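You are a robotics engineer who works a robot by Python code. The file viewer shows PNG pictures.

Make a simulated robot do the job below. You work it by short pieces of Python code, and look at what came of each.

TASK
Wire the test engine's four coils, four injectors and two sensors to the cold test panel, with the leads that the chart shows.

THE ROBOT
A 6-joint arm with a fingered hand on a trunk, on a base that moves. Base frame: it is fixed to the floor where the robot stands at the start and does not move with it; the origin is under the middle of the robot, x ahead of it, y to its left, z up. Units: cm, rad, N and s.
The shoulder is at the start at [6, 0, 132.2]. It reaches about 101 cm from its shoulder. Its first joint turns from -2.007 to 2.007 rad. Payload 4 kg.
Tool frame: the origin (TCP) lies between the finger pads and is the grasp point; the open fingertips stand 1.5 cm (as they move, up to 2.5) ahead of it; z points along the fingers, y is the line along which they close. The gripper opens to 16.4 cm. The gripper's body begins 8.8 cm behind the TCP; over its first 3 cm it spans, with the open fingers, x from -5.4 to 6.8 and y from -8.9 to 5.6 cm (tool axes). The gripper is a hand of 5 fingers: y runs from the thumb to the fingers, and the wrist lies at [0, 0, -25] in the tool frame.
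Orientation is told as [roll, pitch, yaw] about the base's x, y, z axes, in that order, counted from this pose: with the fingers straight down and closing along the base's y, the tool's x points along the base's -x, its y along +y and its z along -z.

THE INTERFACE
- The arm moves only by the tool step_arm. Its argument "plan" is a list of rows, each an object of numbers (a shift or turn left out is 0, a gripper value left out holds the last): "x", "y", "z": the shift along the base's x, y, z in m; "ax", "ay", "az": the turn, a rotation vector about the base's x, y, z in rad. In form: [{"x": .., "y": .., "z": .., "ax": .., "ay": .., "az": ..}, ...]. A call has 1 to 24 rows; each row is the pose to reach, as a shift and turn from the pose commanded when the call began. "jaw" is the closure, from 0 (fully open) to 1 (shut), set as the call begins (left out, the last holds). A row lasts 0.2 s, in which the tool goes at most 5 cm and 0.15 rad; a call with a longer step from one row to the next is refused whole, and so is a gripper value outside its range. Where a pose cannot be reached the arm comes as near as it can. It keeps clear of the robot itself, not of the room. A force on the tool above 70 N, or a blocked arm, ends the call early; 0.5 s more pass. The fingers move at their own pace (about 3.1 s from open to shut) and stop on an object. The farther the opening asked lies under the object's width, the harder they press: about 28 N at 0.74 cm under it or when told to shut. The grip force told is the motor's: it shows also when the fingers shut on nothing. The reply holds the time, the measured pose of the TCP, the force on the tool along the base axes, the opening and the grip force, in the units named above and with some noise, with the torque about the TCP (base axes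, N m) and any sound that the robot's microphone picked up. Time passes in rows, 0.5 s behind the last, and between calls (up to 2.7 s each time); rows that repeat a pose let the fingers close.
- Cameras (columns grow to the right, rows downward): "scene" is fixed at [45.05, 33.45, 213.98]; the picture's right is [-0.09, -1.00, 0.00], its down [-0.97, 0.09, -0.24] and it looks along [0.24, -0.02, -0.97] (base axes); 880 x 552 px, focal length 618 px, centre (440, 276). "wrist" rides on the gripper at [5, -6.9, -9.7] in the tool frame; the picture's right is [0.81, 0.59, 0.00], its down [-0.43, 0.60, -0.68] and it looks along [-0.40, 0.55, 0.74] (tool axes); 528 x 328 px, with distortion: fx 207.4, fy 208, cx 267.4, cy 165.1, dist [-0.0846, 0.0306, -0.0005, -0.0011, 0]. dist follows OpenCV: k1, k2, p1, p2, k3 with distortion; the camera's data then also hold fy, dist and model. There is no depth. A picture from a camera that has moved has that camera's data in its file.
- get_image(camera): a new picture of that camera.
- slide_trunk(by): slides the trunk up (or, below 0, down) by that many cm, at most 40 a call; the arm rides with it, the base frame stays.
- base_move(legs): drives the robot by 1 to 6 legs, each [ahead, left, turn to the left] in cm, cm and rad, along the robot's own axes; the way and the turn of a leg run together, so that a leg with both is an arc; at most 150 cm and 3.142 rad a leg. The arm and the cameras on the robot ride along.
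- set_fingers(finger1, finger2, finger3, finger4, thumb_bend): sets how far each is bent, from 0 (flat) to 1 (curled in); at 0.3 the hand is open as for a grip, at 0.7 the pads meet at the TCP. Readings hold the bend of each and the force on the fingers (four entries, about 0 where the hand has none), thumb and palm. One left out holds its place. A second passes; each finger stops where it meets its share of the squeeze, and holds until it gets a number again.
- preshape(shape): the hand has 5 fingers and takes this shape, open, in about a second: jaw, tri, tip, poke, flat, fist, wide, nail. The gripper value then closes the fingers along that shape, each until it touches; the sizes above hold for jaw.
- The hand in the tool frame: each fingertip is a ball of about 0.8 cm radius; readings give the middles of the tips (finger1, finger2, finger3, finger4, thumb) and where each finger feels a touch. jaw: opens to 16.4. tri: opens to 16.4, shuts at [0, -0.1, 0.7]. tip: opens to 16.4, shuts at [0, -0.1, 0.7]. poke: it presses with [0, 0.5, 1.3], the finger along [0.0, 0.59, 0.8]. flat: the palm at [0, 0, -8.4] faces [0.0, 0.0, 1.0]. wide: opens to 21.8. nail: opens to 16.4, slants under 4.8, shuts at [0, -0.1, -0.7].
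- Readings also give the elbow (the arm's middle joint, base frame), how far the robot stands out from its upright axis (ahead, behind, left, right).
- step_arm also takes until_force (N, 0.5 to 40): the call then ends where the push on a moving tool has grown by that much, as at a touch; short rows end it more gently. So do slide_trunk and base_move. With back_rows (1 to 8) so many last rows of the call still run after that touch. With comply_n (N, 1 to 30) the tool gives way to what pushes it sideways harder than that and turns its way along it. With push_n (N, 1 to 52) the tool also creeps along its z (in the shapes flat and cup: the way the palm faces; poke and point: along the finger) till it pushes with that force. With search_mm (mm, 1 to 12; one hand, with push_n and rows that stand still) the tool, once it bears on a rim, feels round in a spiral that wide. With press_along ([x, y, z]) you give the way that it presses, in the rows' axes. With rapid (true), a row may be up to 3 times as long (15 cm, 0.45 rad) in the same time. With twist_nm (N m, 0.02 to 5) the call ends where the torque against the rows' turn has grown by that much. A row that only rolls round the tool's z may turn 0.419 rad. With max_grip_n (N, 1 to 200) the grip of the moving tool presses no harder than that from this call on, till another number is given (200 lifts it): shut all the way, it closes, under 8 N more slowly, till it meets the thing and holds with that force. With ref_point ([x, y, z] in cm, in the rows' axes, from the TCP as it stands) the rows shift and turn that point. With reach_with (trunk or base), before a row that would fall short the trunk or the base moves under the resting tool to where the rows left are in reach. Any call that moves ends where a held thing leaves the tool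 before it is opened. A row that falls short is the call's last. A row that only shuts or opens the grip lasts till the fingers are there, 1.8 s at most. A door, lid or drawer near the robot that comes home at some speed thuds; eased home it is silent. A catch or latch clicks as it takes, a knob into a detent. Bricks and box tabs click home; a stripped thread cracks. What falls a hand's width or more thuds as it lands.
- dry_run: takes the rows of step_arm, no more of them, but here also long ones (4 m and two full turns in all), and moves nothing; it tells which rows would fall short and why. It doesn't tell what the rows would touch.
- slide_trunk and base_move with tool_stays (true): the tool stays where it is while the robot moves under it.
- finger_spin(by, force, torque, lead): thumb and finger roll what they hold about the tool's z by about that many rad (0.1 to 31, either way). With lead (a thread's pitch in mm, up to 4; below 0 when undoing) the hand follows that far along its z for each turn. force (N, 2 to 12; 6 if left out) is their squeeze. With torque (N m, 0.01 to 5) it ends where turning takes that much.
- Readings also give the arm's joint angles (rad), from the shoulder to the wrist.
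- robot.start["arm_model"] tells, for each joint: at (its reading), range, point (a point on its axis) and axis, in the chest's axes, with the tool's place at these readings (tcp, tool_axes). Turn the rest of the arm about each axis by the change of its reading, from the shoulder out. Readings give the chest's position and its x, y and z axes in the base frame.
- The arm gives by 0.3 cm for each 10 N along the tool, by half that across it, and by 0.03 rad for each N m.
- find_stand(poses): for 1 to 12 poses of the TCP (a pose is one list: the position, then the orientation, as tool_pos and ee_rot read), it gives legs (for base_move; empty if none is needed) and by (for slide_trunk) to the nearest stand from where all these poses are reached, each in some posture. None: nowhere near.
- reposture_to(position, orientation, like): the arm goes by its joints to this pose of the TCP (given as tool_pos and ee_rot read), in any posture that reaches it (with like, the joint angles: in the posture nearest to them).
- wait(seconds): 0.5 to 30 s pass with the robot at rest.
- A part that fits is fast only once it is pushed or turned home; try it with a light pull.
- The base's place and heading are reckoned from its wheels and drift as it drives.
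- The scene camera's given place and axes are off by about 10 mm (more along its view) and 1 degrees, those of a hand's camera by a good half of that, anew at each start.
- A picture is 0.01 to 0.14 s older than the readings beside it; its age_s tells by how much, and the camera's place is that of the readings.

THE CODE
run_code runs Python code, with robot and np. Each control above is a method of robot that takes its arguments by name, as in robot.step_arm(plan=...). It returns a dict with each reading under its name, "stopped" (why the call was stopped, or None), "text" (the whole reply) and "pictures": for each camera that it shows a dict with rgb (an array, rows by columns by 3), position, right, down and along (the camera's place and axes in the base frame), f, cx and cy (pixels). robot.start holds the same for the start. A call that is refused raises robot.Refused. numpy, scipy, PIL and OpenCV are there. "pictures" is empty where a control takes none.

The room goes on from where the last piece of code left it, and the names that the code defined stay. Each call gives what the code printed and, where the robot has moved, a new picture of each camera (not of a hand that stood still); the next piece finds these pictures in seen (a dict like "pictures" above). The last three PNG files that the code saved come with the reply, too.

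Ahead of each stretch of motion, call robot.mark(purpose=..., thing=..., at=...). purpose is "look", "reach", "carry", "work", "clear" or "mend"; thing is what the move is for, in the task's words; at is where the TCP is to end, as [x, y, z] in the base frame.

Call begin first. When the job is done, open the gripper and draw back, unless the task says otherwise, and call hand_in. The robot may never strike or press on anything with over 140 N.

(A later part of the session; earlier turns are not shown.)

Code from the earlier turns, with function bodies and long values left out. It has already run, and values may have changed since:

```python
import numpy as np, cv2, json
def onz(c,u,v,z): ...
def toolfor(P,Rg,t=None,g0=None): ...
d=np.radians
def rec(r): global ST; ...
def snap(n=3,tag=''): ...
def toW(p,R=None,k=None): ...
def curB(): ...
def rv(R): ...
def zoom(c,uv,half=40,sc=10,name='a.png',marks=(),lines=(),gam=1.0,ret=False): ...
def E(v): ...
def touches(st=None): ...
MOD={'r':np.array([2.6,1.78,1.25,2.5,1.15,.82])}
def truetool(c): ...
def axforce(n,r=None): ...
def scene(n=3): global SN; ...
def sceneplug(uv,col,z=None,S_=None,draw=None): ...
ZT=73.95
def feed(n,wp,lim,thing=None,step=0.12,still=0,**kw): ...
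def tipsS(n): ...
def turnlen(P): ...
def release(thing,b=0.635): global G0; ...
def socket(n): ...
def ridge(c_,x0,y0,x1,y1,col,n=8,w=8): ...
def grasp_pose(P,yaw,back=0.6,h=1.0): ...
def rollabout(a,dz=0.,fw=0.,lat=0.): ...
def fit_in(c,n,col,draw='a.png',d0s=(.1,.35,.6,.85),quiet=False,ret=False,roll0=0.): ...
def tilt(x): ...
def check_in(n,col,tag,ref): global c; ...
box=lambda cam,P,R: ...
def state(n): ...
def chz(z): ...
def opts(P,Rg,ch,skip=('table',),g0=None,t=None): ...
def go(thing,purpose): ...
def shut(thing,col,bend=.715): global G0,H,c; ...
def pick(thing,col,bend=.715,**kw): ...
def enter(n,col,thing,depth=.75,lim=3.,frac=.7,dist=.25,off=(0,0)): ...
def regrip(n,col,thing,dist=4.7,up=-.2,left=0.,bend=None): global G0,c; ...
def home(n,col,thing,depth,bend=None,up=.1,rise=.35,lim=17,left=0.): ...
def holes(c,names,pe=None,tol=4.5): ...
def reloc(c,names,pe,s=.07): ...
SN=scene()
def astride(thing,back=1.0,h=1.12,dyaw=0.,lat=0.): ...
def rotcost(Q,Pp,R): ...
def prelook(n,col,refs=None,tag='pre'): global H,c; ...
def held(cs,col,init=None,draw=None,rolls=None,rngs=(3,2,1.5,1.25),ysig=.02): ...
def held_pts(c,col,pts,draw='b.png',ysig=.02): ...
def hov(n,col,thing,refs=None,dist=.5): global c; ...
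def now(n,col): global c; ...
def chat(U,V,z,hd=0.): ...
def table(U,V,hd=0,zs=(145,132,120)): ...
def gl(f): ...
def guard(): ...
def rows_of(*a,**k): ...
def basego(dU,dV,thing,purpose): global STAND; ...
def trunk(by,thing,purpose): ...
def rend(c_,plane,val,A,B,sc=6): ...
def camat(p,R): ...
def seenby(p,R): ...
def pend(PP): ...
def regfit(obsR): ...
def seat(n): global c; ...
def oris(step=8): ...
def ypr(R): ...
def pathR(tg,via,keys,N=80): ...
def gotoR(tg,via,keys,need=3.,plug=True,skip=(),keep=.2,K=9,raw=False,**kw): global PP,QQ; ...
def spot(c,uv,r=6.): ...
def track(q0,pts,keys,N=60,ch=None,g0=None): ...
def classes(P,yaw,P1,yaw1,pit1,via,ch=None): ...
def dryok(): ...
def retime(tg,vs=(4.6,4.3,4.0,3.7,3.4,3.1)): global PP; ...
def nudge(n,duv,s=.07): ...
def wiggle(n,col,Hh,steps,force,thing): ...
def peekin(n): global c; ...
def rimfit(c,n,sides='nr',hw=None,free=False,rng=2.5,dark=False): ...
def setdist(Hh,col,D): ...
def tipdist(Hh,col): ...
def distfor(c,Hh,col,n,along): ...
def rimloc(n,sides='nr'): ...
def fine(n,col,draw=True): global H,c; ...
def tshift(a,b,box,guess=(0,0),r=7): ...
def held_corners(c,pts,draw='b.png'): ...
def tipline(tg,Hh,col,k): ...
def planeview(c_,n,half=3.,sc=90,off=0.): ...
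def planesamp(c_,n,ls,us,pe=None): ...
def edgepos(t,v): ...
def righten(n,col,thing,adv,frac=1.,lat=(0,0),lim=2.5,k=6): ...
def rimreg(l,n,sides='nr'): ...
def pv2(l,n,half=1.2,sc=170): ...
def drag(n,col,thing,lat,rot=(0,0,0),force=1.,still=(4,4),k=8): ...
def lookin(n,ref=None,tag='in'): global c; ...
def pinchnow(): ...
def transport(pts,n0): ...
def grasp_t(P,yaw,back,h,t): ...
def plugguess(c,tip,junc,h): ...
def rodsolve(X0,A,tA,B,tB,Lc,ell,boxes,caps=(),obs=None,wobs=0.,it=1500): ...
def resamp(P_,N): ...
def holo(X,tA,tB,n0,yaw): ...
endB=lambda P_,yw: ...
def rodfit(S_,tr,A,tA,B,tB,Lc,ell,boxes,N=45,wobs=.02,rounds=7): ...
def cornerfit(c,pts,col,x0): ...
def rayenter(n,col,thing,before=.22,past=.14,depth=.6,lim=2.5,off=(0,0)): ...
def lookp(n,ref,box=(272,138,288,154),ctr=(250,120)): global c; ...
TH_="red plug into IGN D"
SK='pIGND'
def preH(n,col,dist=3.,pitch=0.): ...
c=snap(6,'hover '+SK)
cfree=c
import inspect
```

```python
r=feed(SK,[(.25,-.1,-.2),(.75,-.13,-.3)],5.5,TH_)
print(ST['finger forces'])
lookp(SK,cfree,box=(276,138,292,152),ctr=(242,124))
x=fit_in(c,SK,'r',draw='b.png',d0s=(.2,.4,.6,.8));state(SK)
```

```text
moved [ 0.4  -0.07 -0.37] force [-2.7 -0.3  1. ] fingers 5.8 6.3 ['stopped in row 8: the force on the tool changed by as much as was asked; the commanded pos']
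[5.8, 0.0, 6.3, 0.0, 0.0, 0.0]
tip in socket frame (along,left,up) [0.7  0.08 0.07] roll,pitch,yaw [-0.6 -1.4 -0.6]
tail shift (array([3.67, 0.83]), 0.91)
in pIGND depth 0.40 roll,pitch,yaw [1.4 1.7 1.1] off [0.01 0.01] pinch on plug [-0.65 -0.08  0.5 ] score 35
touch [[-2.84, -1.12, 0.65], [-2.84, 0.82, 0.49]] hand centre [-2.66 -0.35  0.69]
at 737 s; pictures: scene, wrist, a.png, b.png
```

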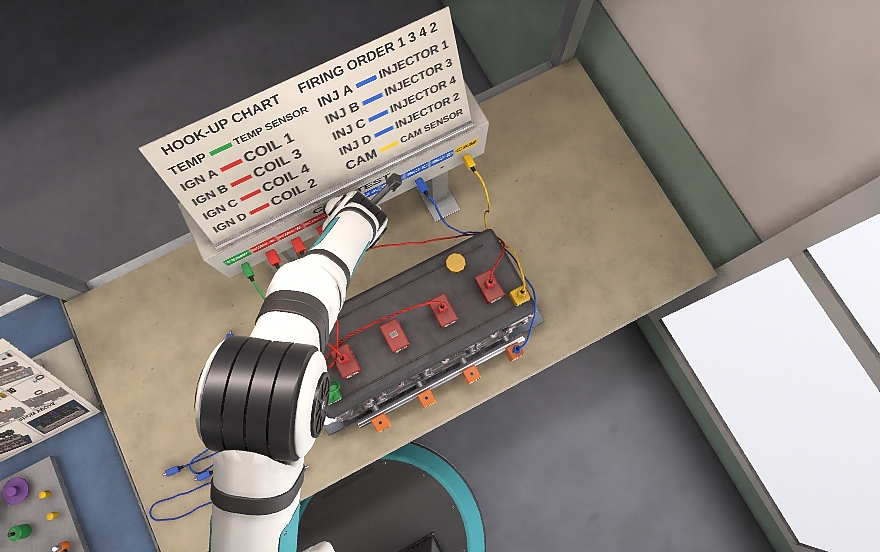

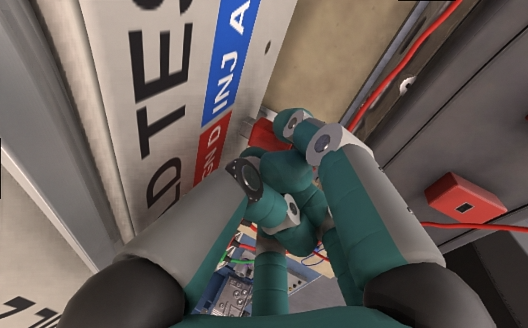

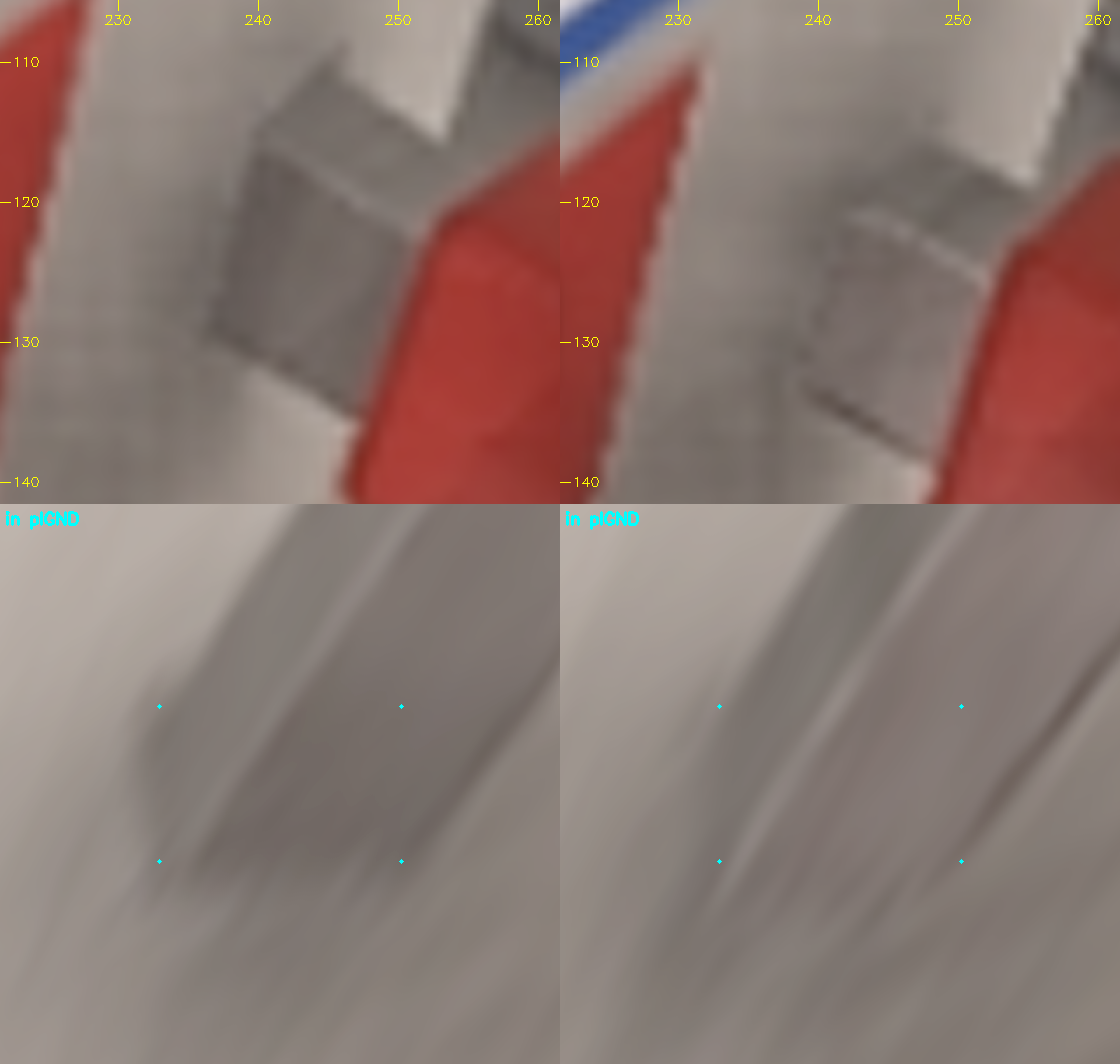

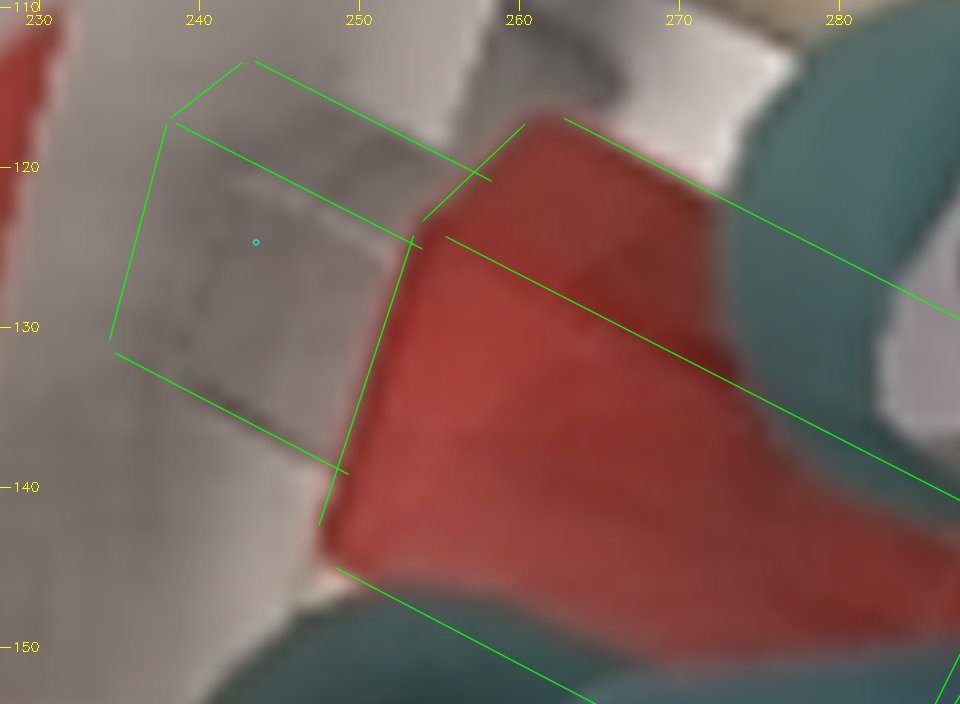

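```python
r=feed(SK,[(.45,0,0)],4.5,TH_,step=.1)
print(ST['finger forces'])
lookp(SK,cfree,box=(276,138,292,152),ctr=(242,124))
x=fit_in(c,SK,'r',draw='b.png',d0s=(.2,.4,.6,.8));state(SK)
```

```text
moved [0.05 0.01 0.05] force [-4.1  0.6  0.9] fingers 5.7 6.0 ['stopped in row 5: the force on the tool changed by as much as was asked; the commanded pos']
[5.7, 0.0, 6.0, 1.0, 0.1, 0.0]
tip in socket frame (along,left,up) [0.75 0.09 0.13] roll,pitch,yaw [-0.6 -1.6 -0.6]
tail shift (array([3.5 , 0.83]), 0.92)
in pIGND depth 0.47 roll,pitch,yaw [2.9 2.1 1.1] off [0.02 0.02] pinch on plug [-0.68 -0.03  0.54] score 33
touch [[-2.78, -1.0, 0.68], [-2.82, 0.87, 0.63]] hand centre [-2.61 -0.34  0.74]
at 739 s; pictures: scene, wrist, a.png, b.png
```

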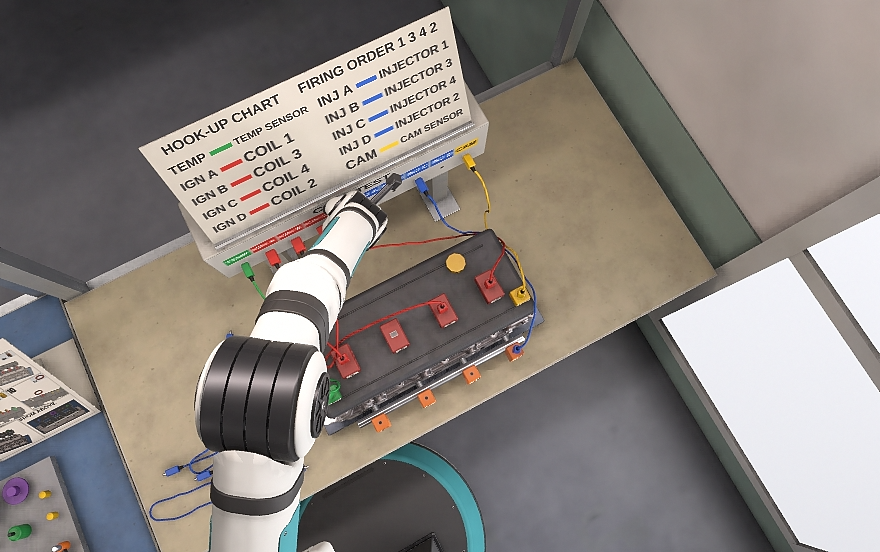

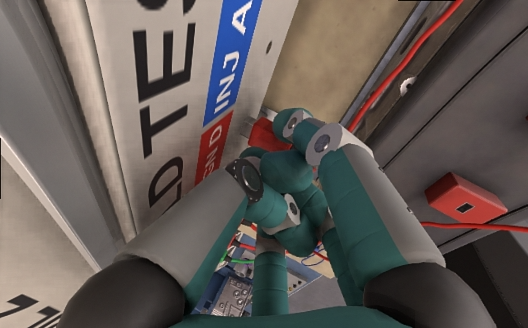

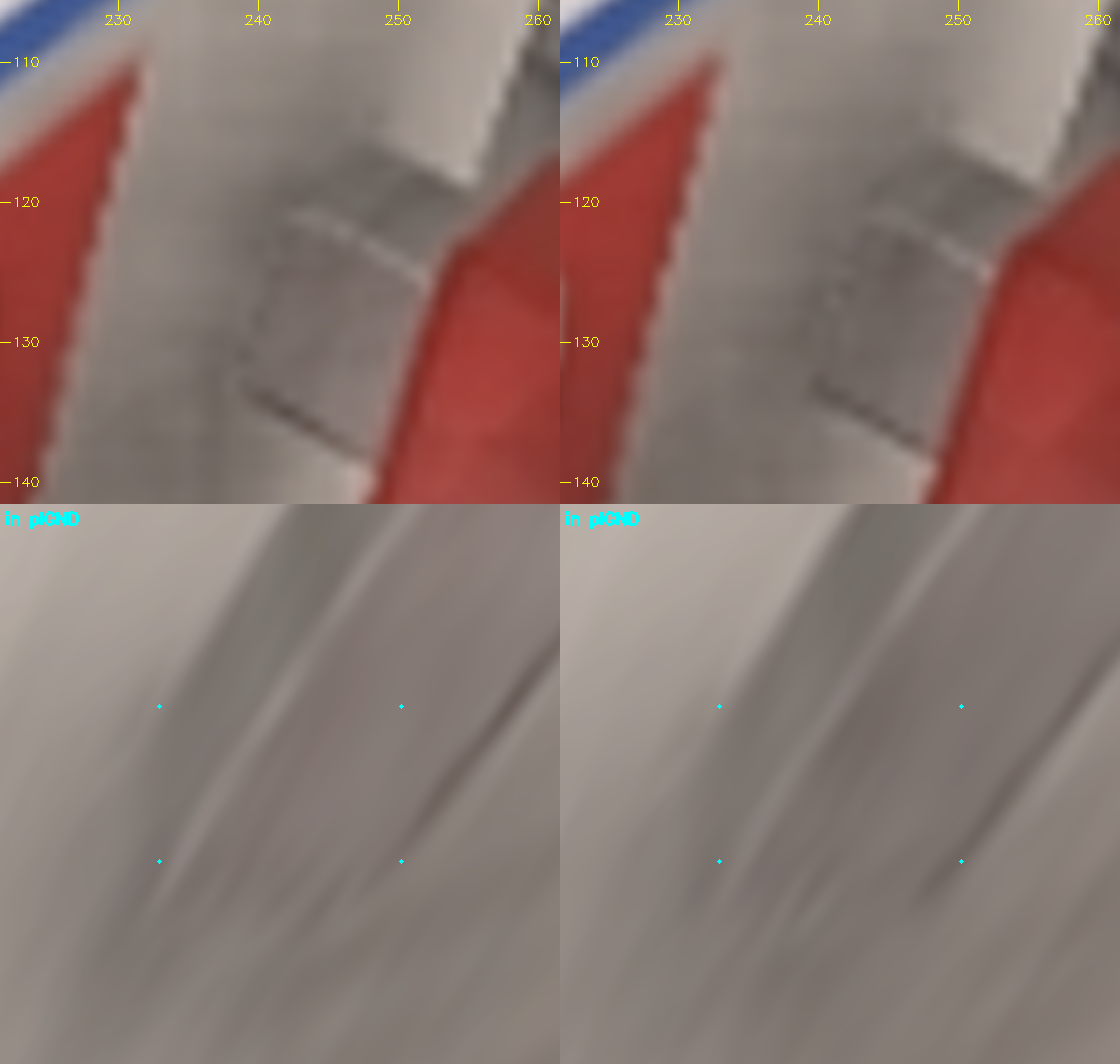

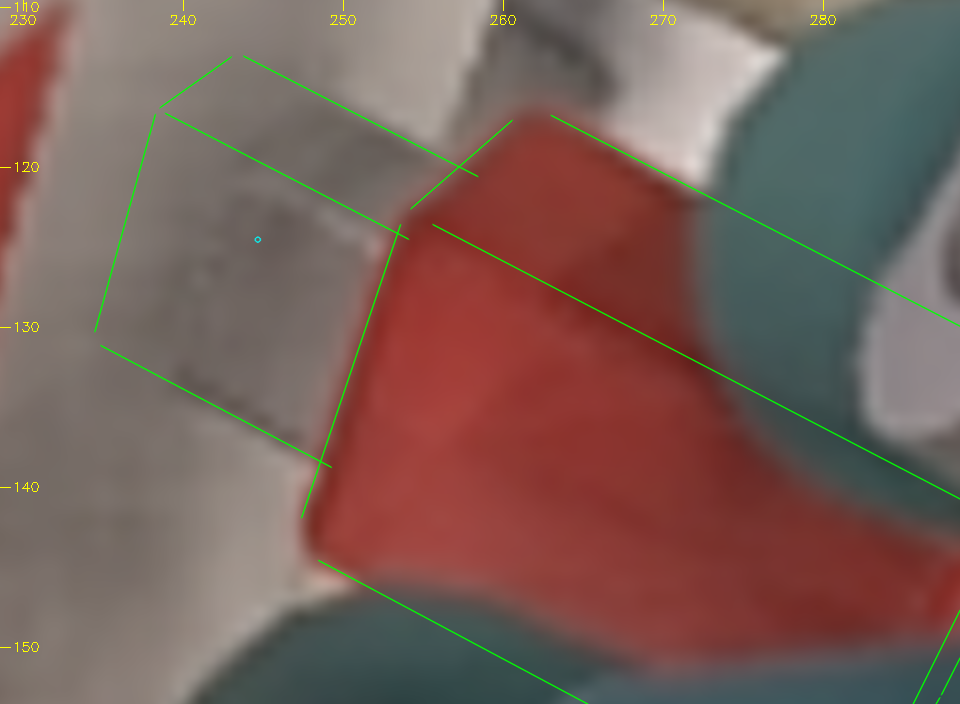

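```python
p,R=truetool(c);S_,Rs=socket(SK)
print('tool z in socket',(Rs.T@R[:,2]).round(3),np.degrees(np.arctan2(-(Rs.T@R[:,2])[2],(Rs.T@R[:,2])[0])))
p2,R2=toolfor(S_,Rs);print((Rs.T@R2[:,2]).round(3),np.degrees(rv(Rs.T@R@R2.T@Rs)).round(1))
print([None if t is None else ((p+R@np.array(t)-S_)@Rs).round(2) for t in touches(c['st'])])
print(ST['text'][-900:])
```

```text
tool z in socket [ 0.36  0.02 -0.93] 69.0489907768565
[ 0.6  0.  -0.8] [ 0.7 16.   1. ]
[array([-2.78, -1.  ,  0.68]), None, array([-2.82,  0.87,  0.63]), array([0.15, 1.37, 6.93]), None]
que: [0.03, -0.02, -0.02]
grip_width: 5.09
grip_force: 6.9
shape: fingers
bend: [0.64, 0.81, 0.63, 0.9, 1.0]
finger forces: [5.7, 0.0, 6.0, 1.0, 0.1, 0.0]
fingertips: [[1.57, -0.31, 1.06], [-0.65, -0.88, -1.14], [-0.86, 1.51, 1.22], [1.7, -0.31, -2.82], [0.01, 3.04, -4.44]]
touch: [[1.07, 0.09, 1.1], -, [-0.42, 1.22, 1.17], [-3.82, -2.53, -3.64], -]
joint angles: [0.632, 0.998, 0.0, 1.513, 0.602, 0.401, 2.611]
elbow: [48.46, 49.09, 161.06]
joints allow a turn about the tool's z of: [0.349, -5.585]
trunk travel left (down, up): [-97.8, 1.2]
robot x, y, heading: [11.97, 53.59, 0.413]
stands out: [65.8, 33.2, 31.2, 45.8]
chest position: [12.19, 53.67, 144.94]
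chest axes: [[0.9174, 0.3981, -0.0012], [-0.3981, 0.9174, 0.0005], [0.0013, 0.0, 1.0]]
stopped in row 5: the force on the tool changed by as much as was asked; the commanded pose now lies on the row's line, as far along as the tool got
at 739 s; pictures: none, as the robot has not moved
```

```python
def swivel(n,thing,deg,adv,lim=4.,k=4,k2=4,lat=(0,0)):
    p0,R0=curB();Rs=socket(n)[1];t=touches(ST);t=(np.array(t[0])+np.array(t[2]))/2;ctr=p0+R0@t;P=[]
    for u in np.arange(1,k+1)/k:
        R=E(Rs[:,1]*d(deg)*u)@R0;P.append((ctr+Rs@[0,lat[0]*u,lat[1]*u]-R@t,R))
    for u in np.arange(1,k2+1)/k2: P.append((ctr+Rs@[adv*u,lat[0],lat[1]]-R@t,R))
    robot.mark(purpose="work",thing=thing,at=[float(v) for v in toW(P[-1][0])])
    r=rec(robot.step_arm(plan=rows_of(P,(p0,R0)),until_force=lim));p1,R1=curB()
    print('pinch moved',(Rs.T@(p1+R1@t-ctr)).round(2),'turned %.1f'%np.degrees(np.linalg.norm(rv(R1@R0.T))),'force',axforce(n).round(1),'fingers',r['finger forces'],r['stopped'] and r['stopped'][:40]);return r
r=swivel(SK,TH_,-8,.35,lim=4.)
lookp(SK,cfree,box=(276,138,292,152),ctr=(242,124))
x=fit_in(c,SK,'r',draw='b.png',d0s=(.2,.4,.6,.8));state(SK)
```

```text
pinch moved [ 0.2  -0.06  0.14] turned 7.9 force [-4.6  0.4  0.5] fingers [6.3, 0.0, 6.7, 0.0, 0.0, 0.0] None
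tip in socket frame (along,left,up) [0.99 0.03 0.72] roll,pitch,yaw [-0.2 -9.5 -0.6]
tail shift (array([5. , 1.5]), 0.73)
in pIGND depth 0.64 roll,pitch,yaw [2.2 0.8 2.1] off [0.02 0.02] pinch on plug [-0.71 -0.08  0.69] score 33
touch [[-2.67, -1.17, 0.78], [-2.61, 0.78, 0.69]] hand centre [-2.42 -0.39  0.86]
at 741 s; pictures: scene, wrist, a.png, b.png
```

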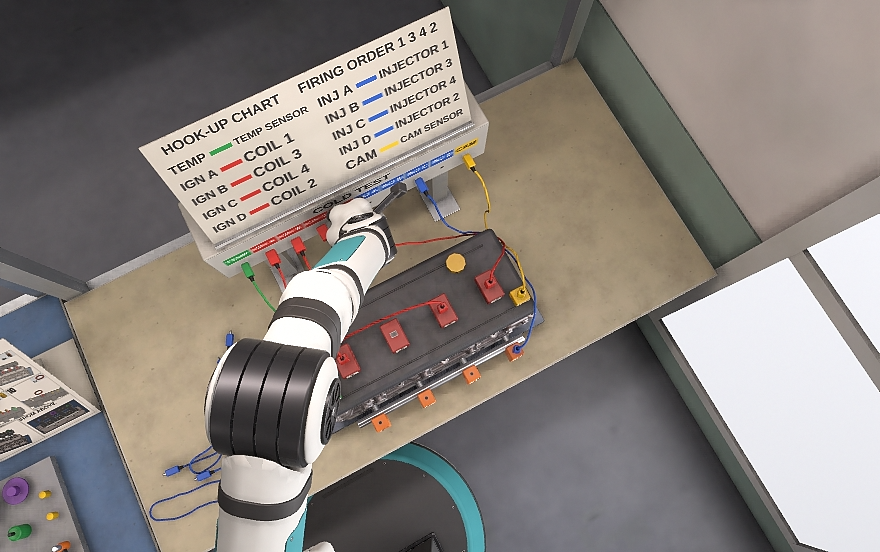

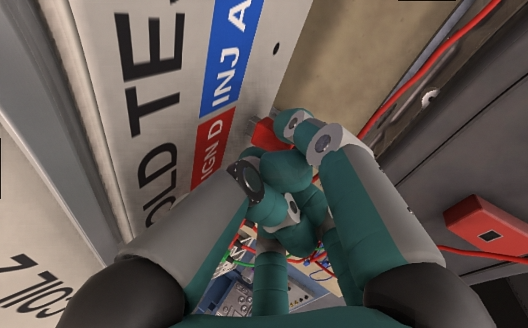

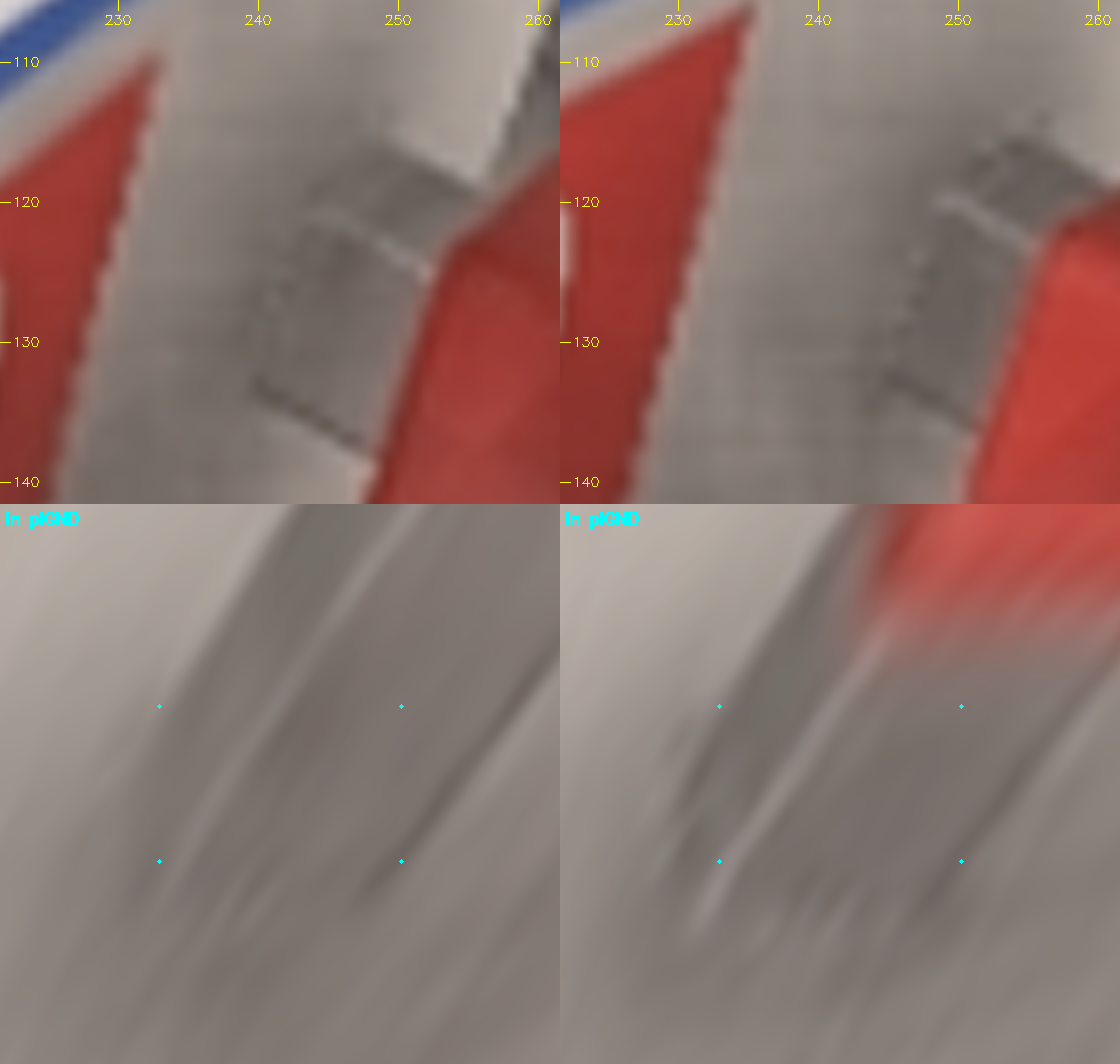

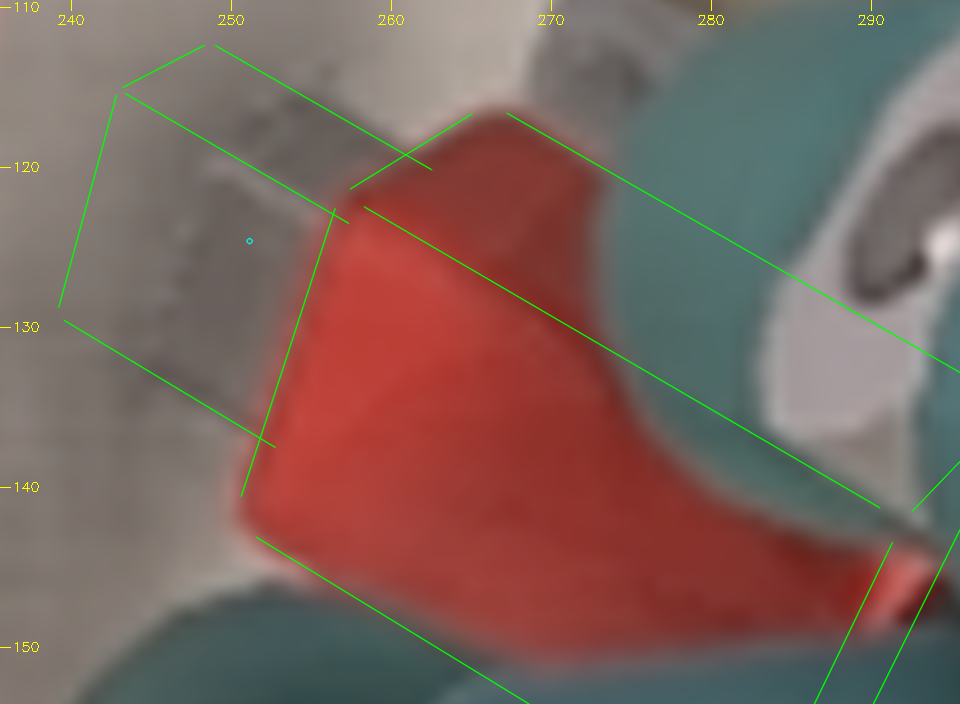

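```python
q=regrip(SK,'r',TH_,dist=4.8,up=-.2,left=-.1)
x=fit_in(c,SK,'r',draw='b.png',d0s=(.2,.4,.6,.8));print(ST['finger forces'],ST['bend'])
```

```text
tips f1,f3,f2 (along,left,up) [[-4.83, -2.41, -0.14], [-4.89, 2.24, -0.21], [-4.28, 0.11, 2.33]]
behind pIGND depth 0.54 roll,pitch,yaw [ 1.7  3.  -3.5] off [0.07 0.02] pinch on plug [-2.7  -0.47 -0.47] score 73
[0.1, 0.1, 0.0, 0.0, 0.0, 0.1] [0.62, 0.81, 0.62, 0.9, 1.0]
at 743 s; pictures: scene, wrist, b.png
```

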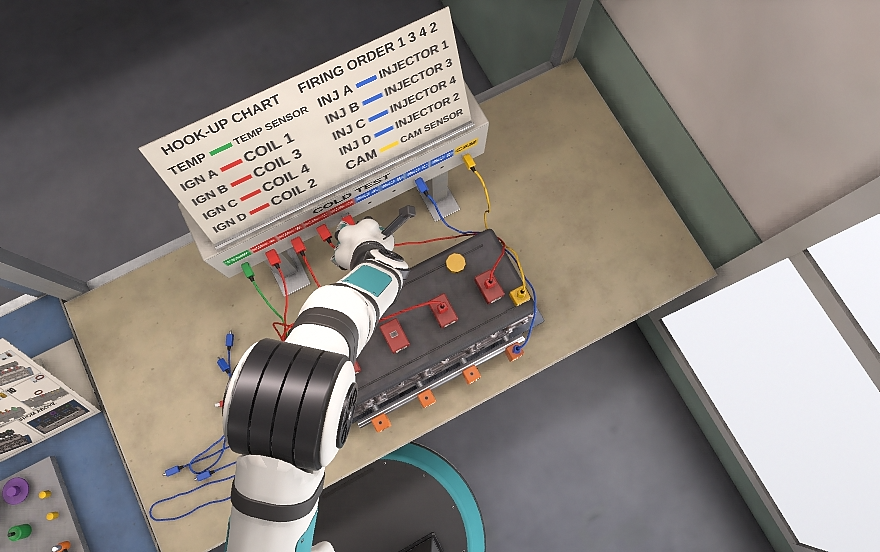

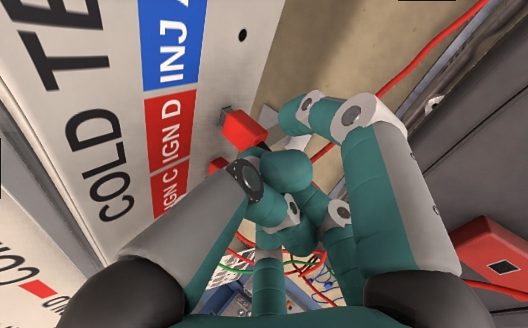

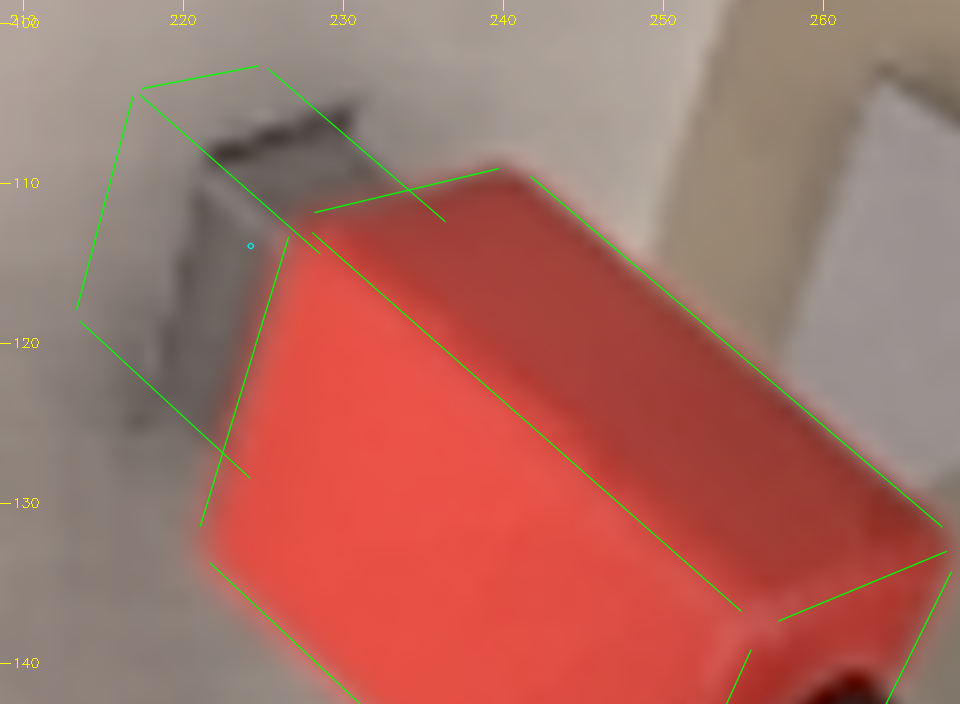

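```python
ok=home(SK,'r',TH_,.56,up=.3,left=.02);print(ok);seat(SK)
```

```text
tips f1,f3,f2 (along,left,up) [[-4.24, -1.19, 0.04], [-4.25, 0.69, 0.02], [-4.15, 0.04, 2.35]]
[0.9, 1.8]
gap 0.15 rest 0.66 0.19 0.19
moved [1.2  0.24 0.63] force [-8.7 -2.2  0.5] fingers 12.6 2.7 []
False
at 748 s; pictures: scene, wrist, b.png
```

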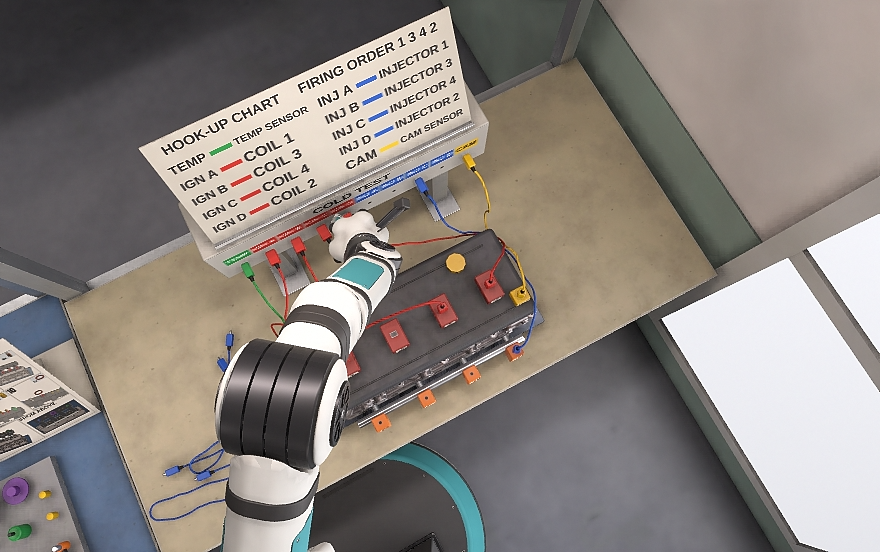

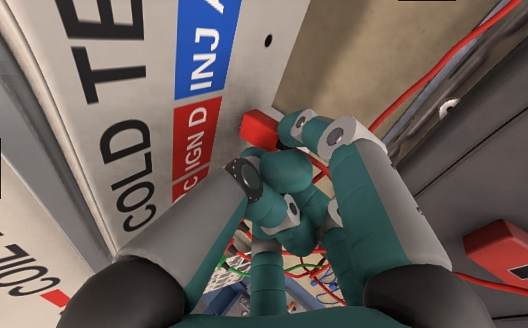

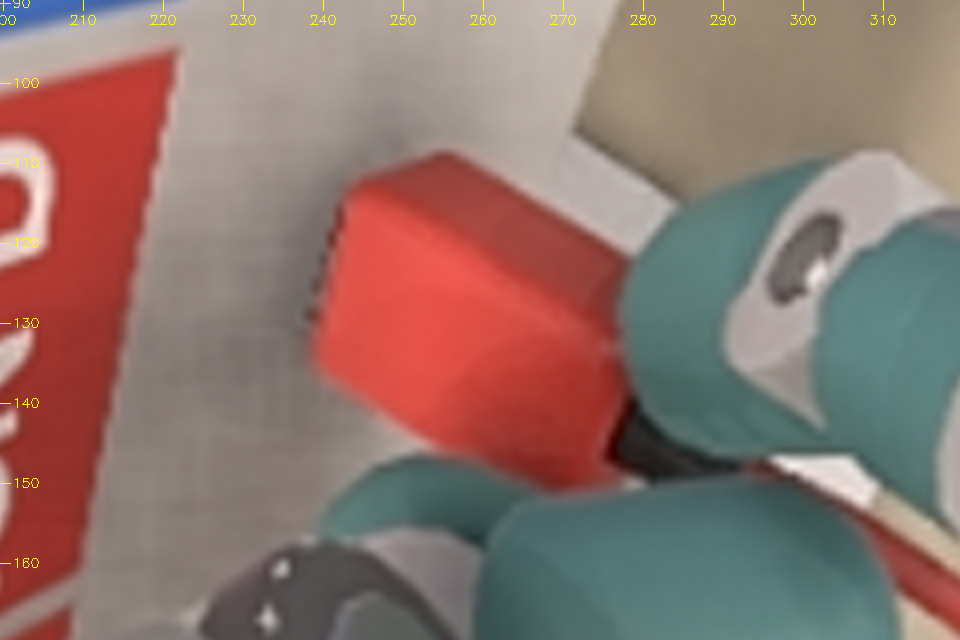

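```python
x=fit_in(c,SK,'r',draw=None,d0s=(.7,.9,1.1));print(tipsS(SK));state(SK)
r=feed(SK,[(.6,0,.08)],9,TH_,step=.12);print('snap' in r['text']);seat(SK)
```

```text
home pIGND depth 1.00 roll,pitch,yaw [ 1.6 -0.2  3.8] off [0.   0.04] pinch on plug [-1.33  0.21  0.43] score 54
tips f1,f3,f2 (along,left,up) [[-3.53, -1.15, 0.14], [-2.7, 1.46, 0.9], [-2.94, 0.28, 2.97]]
[[-3.53 -1.15  0.14]
 [-2.7   1.46  0.9 ]
 [-2.94  0.28  2.97]]
touch [[-2.99, -1.05, 0.05], [-2.65, 0.78, 0.83]] hand centre [-2.93 -0.04  0.16]
moved [-0.24 -0.06 -0.43] force [-11.7  -1.5  -2.2] fingers 8.5 4.9 ['heard: snap', 'stopped in row 5: the force on the tool changed by as much as was asked; the commanded pos']
True
at 750 s; pictures: scene, wrist, b.png
```

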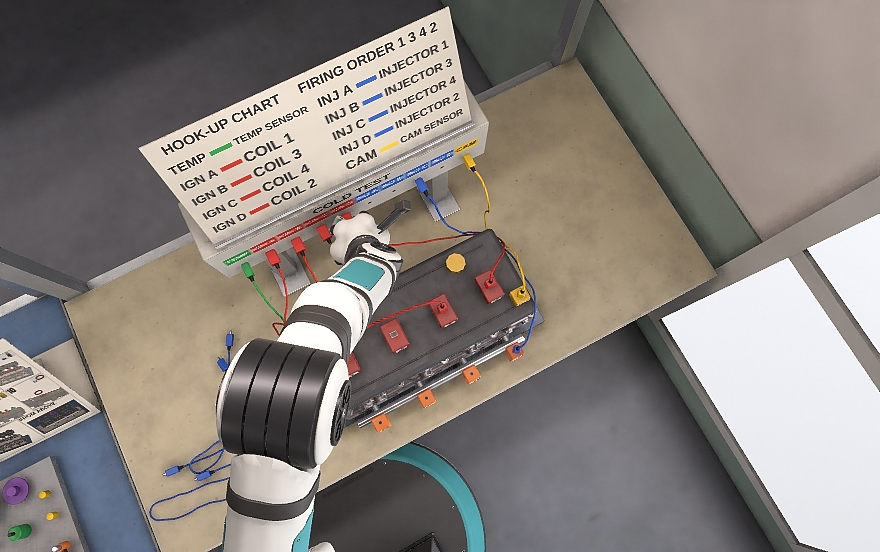

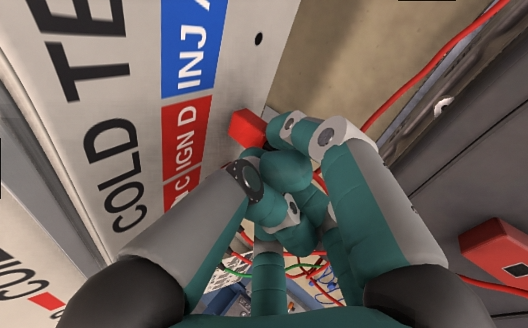

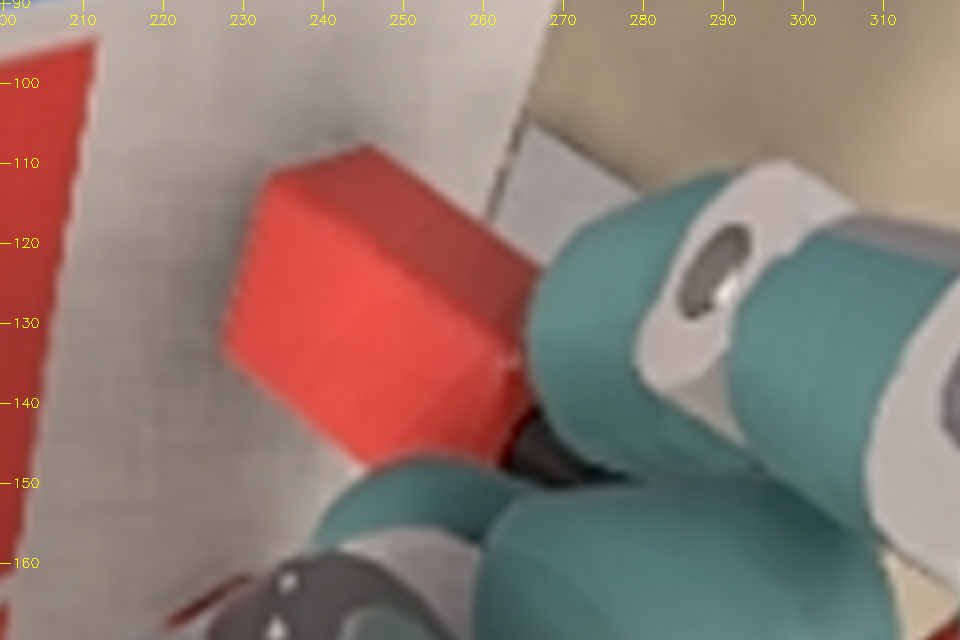

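```python
release(TH_,.62)
scene()
```

```text
fingers [0.1, 0.1, 0.0, 0.0, 0.0, 0.1] []
at 751 s; pictures: scene, wrist
```

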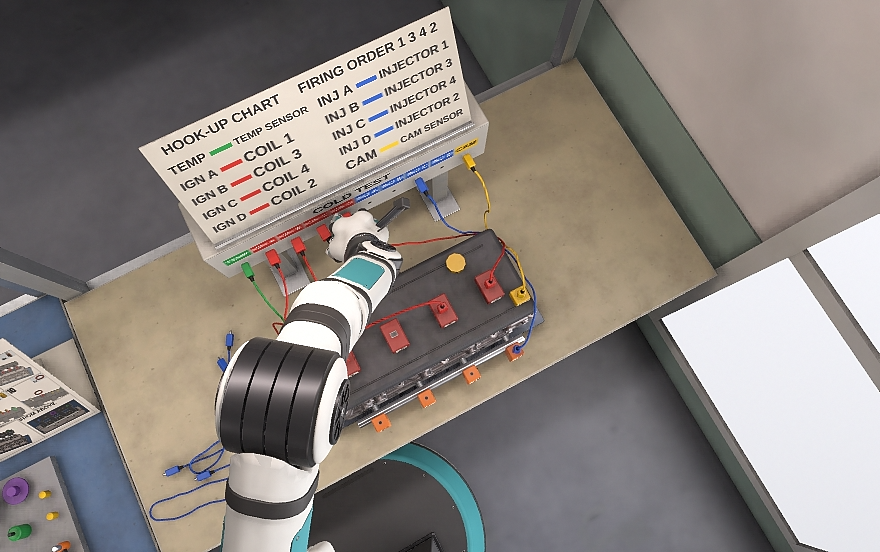

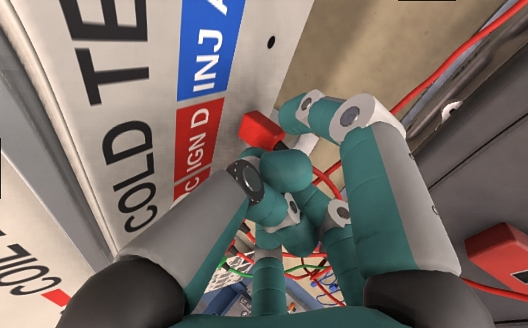

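```python
c=snap(8,'after IGND')
zoom(c,(310,280),(45,40),11,'a.png',gam=.8)
zoom(SN,(215,420),(80,110),5,'b.png')
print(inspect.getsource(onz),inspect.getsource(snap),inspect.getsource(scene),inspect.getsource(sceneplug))
print(onz(SN,(219,404),ZT+.7) if True else 0)
```

```text
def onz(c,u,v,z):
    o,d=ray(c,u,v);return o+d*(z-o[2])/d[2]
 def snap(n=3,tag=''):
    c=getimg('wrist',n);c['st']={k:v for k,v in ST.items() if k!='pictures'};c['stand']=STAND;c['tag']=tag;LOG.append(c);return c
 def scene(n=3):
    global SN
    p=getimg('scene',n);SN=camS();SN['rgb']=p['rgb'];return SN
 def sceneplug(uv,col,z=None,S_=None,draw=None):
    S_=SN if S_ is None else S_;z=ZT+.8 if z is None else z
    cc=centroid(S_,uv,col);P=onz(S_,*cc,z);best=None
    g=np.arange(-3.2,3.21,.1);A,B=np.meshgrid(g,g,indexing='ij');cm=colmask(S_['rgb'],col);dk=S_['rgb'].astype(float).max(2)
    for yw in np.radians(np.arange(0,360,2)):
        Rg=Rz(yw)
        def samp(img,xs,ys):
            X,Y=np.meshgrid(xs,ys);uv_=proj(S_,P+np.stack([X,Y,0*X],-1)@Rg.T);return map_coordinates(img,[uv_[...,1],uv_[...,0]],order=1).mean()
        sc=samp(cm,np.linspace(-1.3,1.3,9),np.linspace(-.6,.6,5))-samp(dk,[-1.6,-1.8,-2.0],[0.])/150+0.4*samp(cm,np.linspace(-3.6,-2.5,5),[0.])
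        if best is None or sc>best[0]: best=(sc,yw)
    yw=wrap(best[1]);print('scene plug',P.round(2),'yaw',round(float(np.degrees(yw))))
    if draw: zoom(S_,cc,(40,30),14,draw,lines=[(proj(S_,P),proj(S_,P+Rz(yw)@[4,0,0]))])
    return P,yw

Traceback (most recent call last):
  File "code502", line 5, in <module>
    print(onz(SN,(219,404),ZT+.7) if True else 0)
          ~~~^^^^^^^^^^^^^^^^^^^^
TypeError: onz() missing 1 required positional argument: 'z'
at 751 s; pictures: a.png, b.png
```

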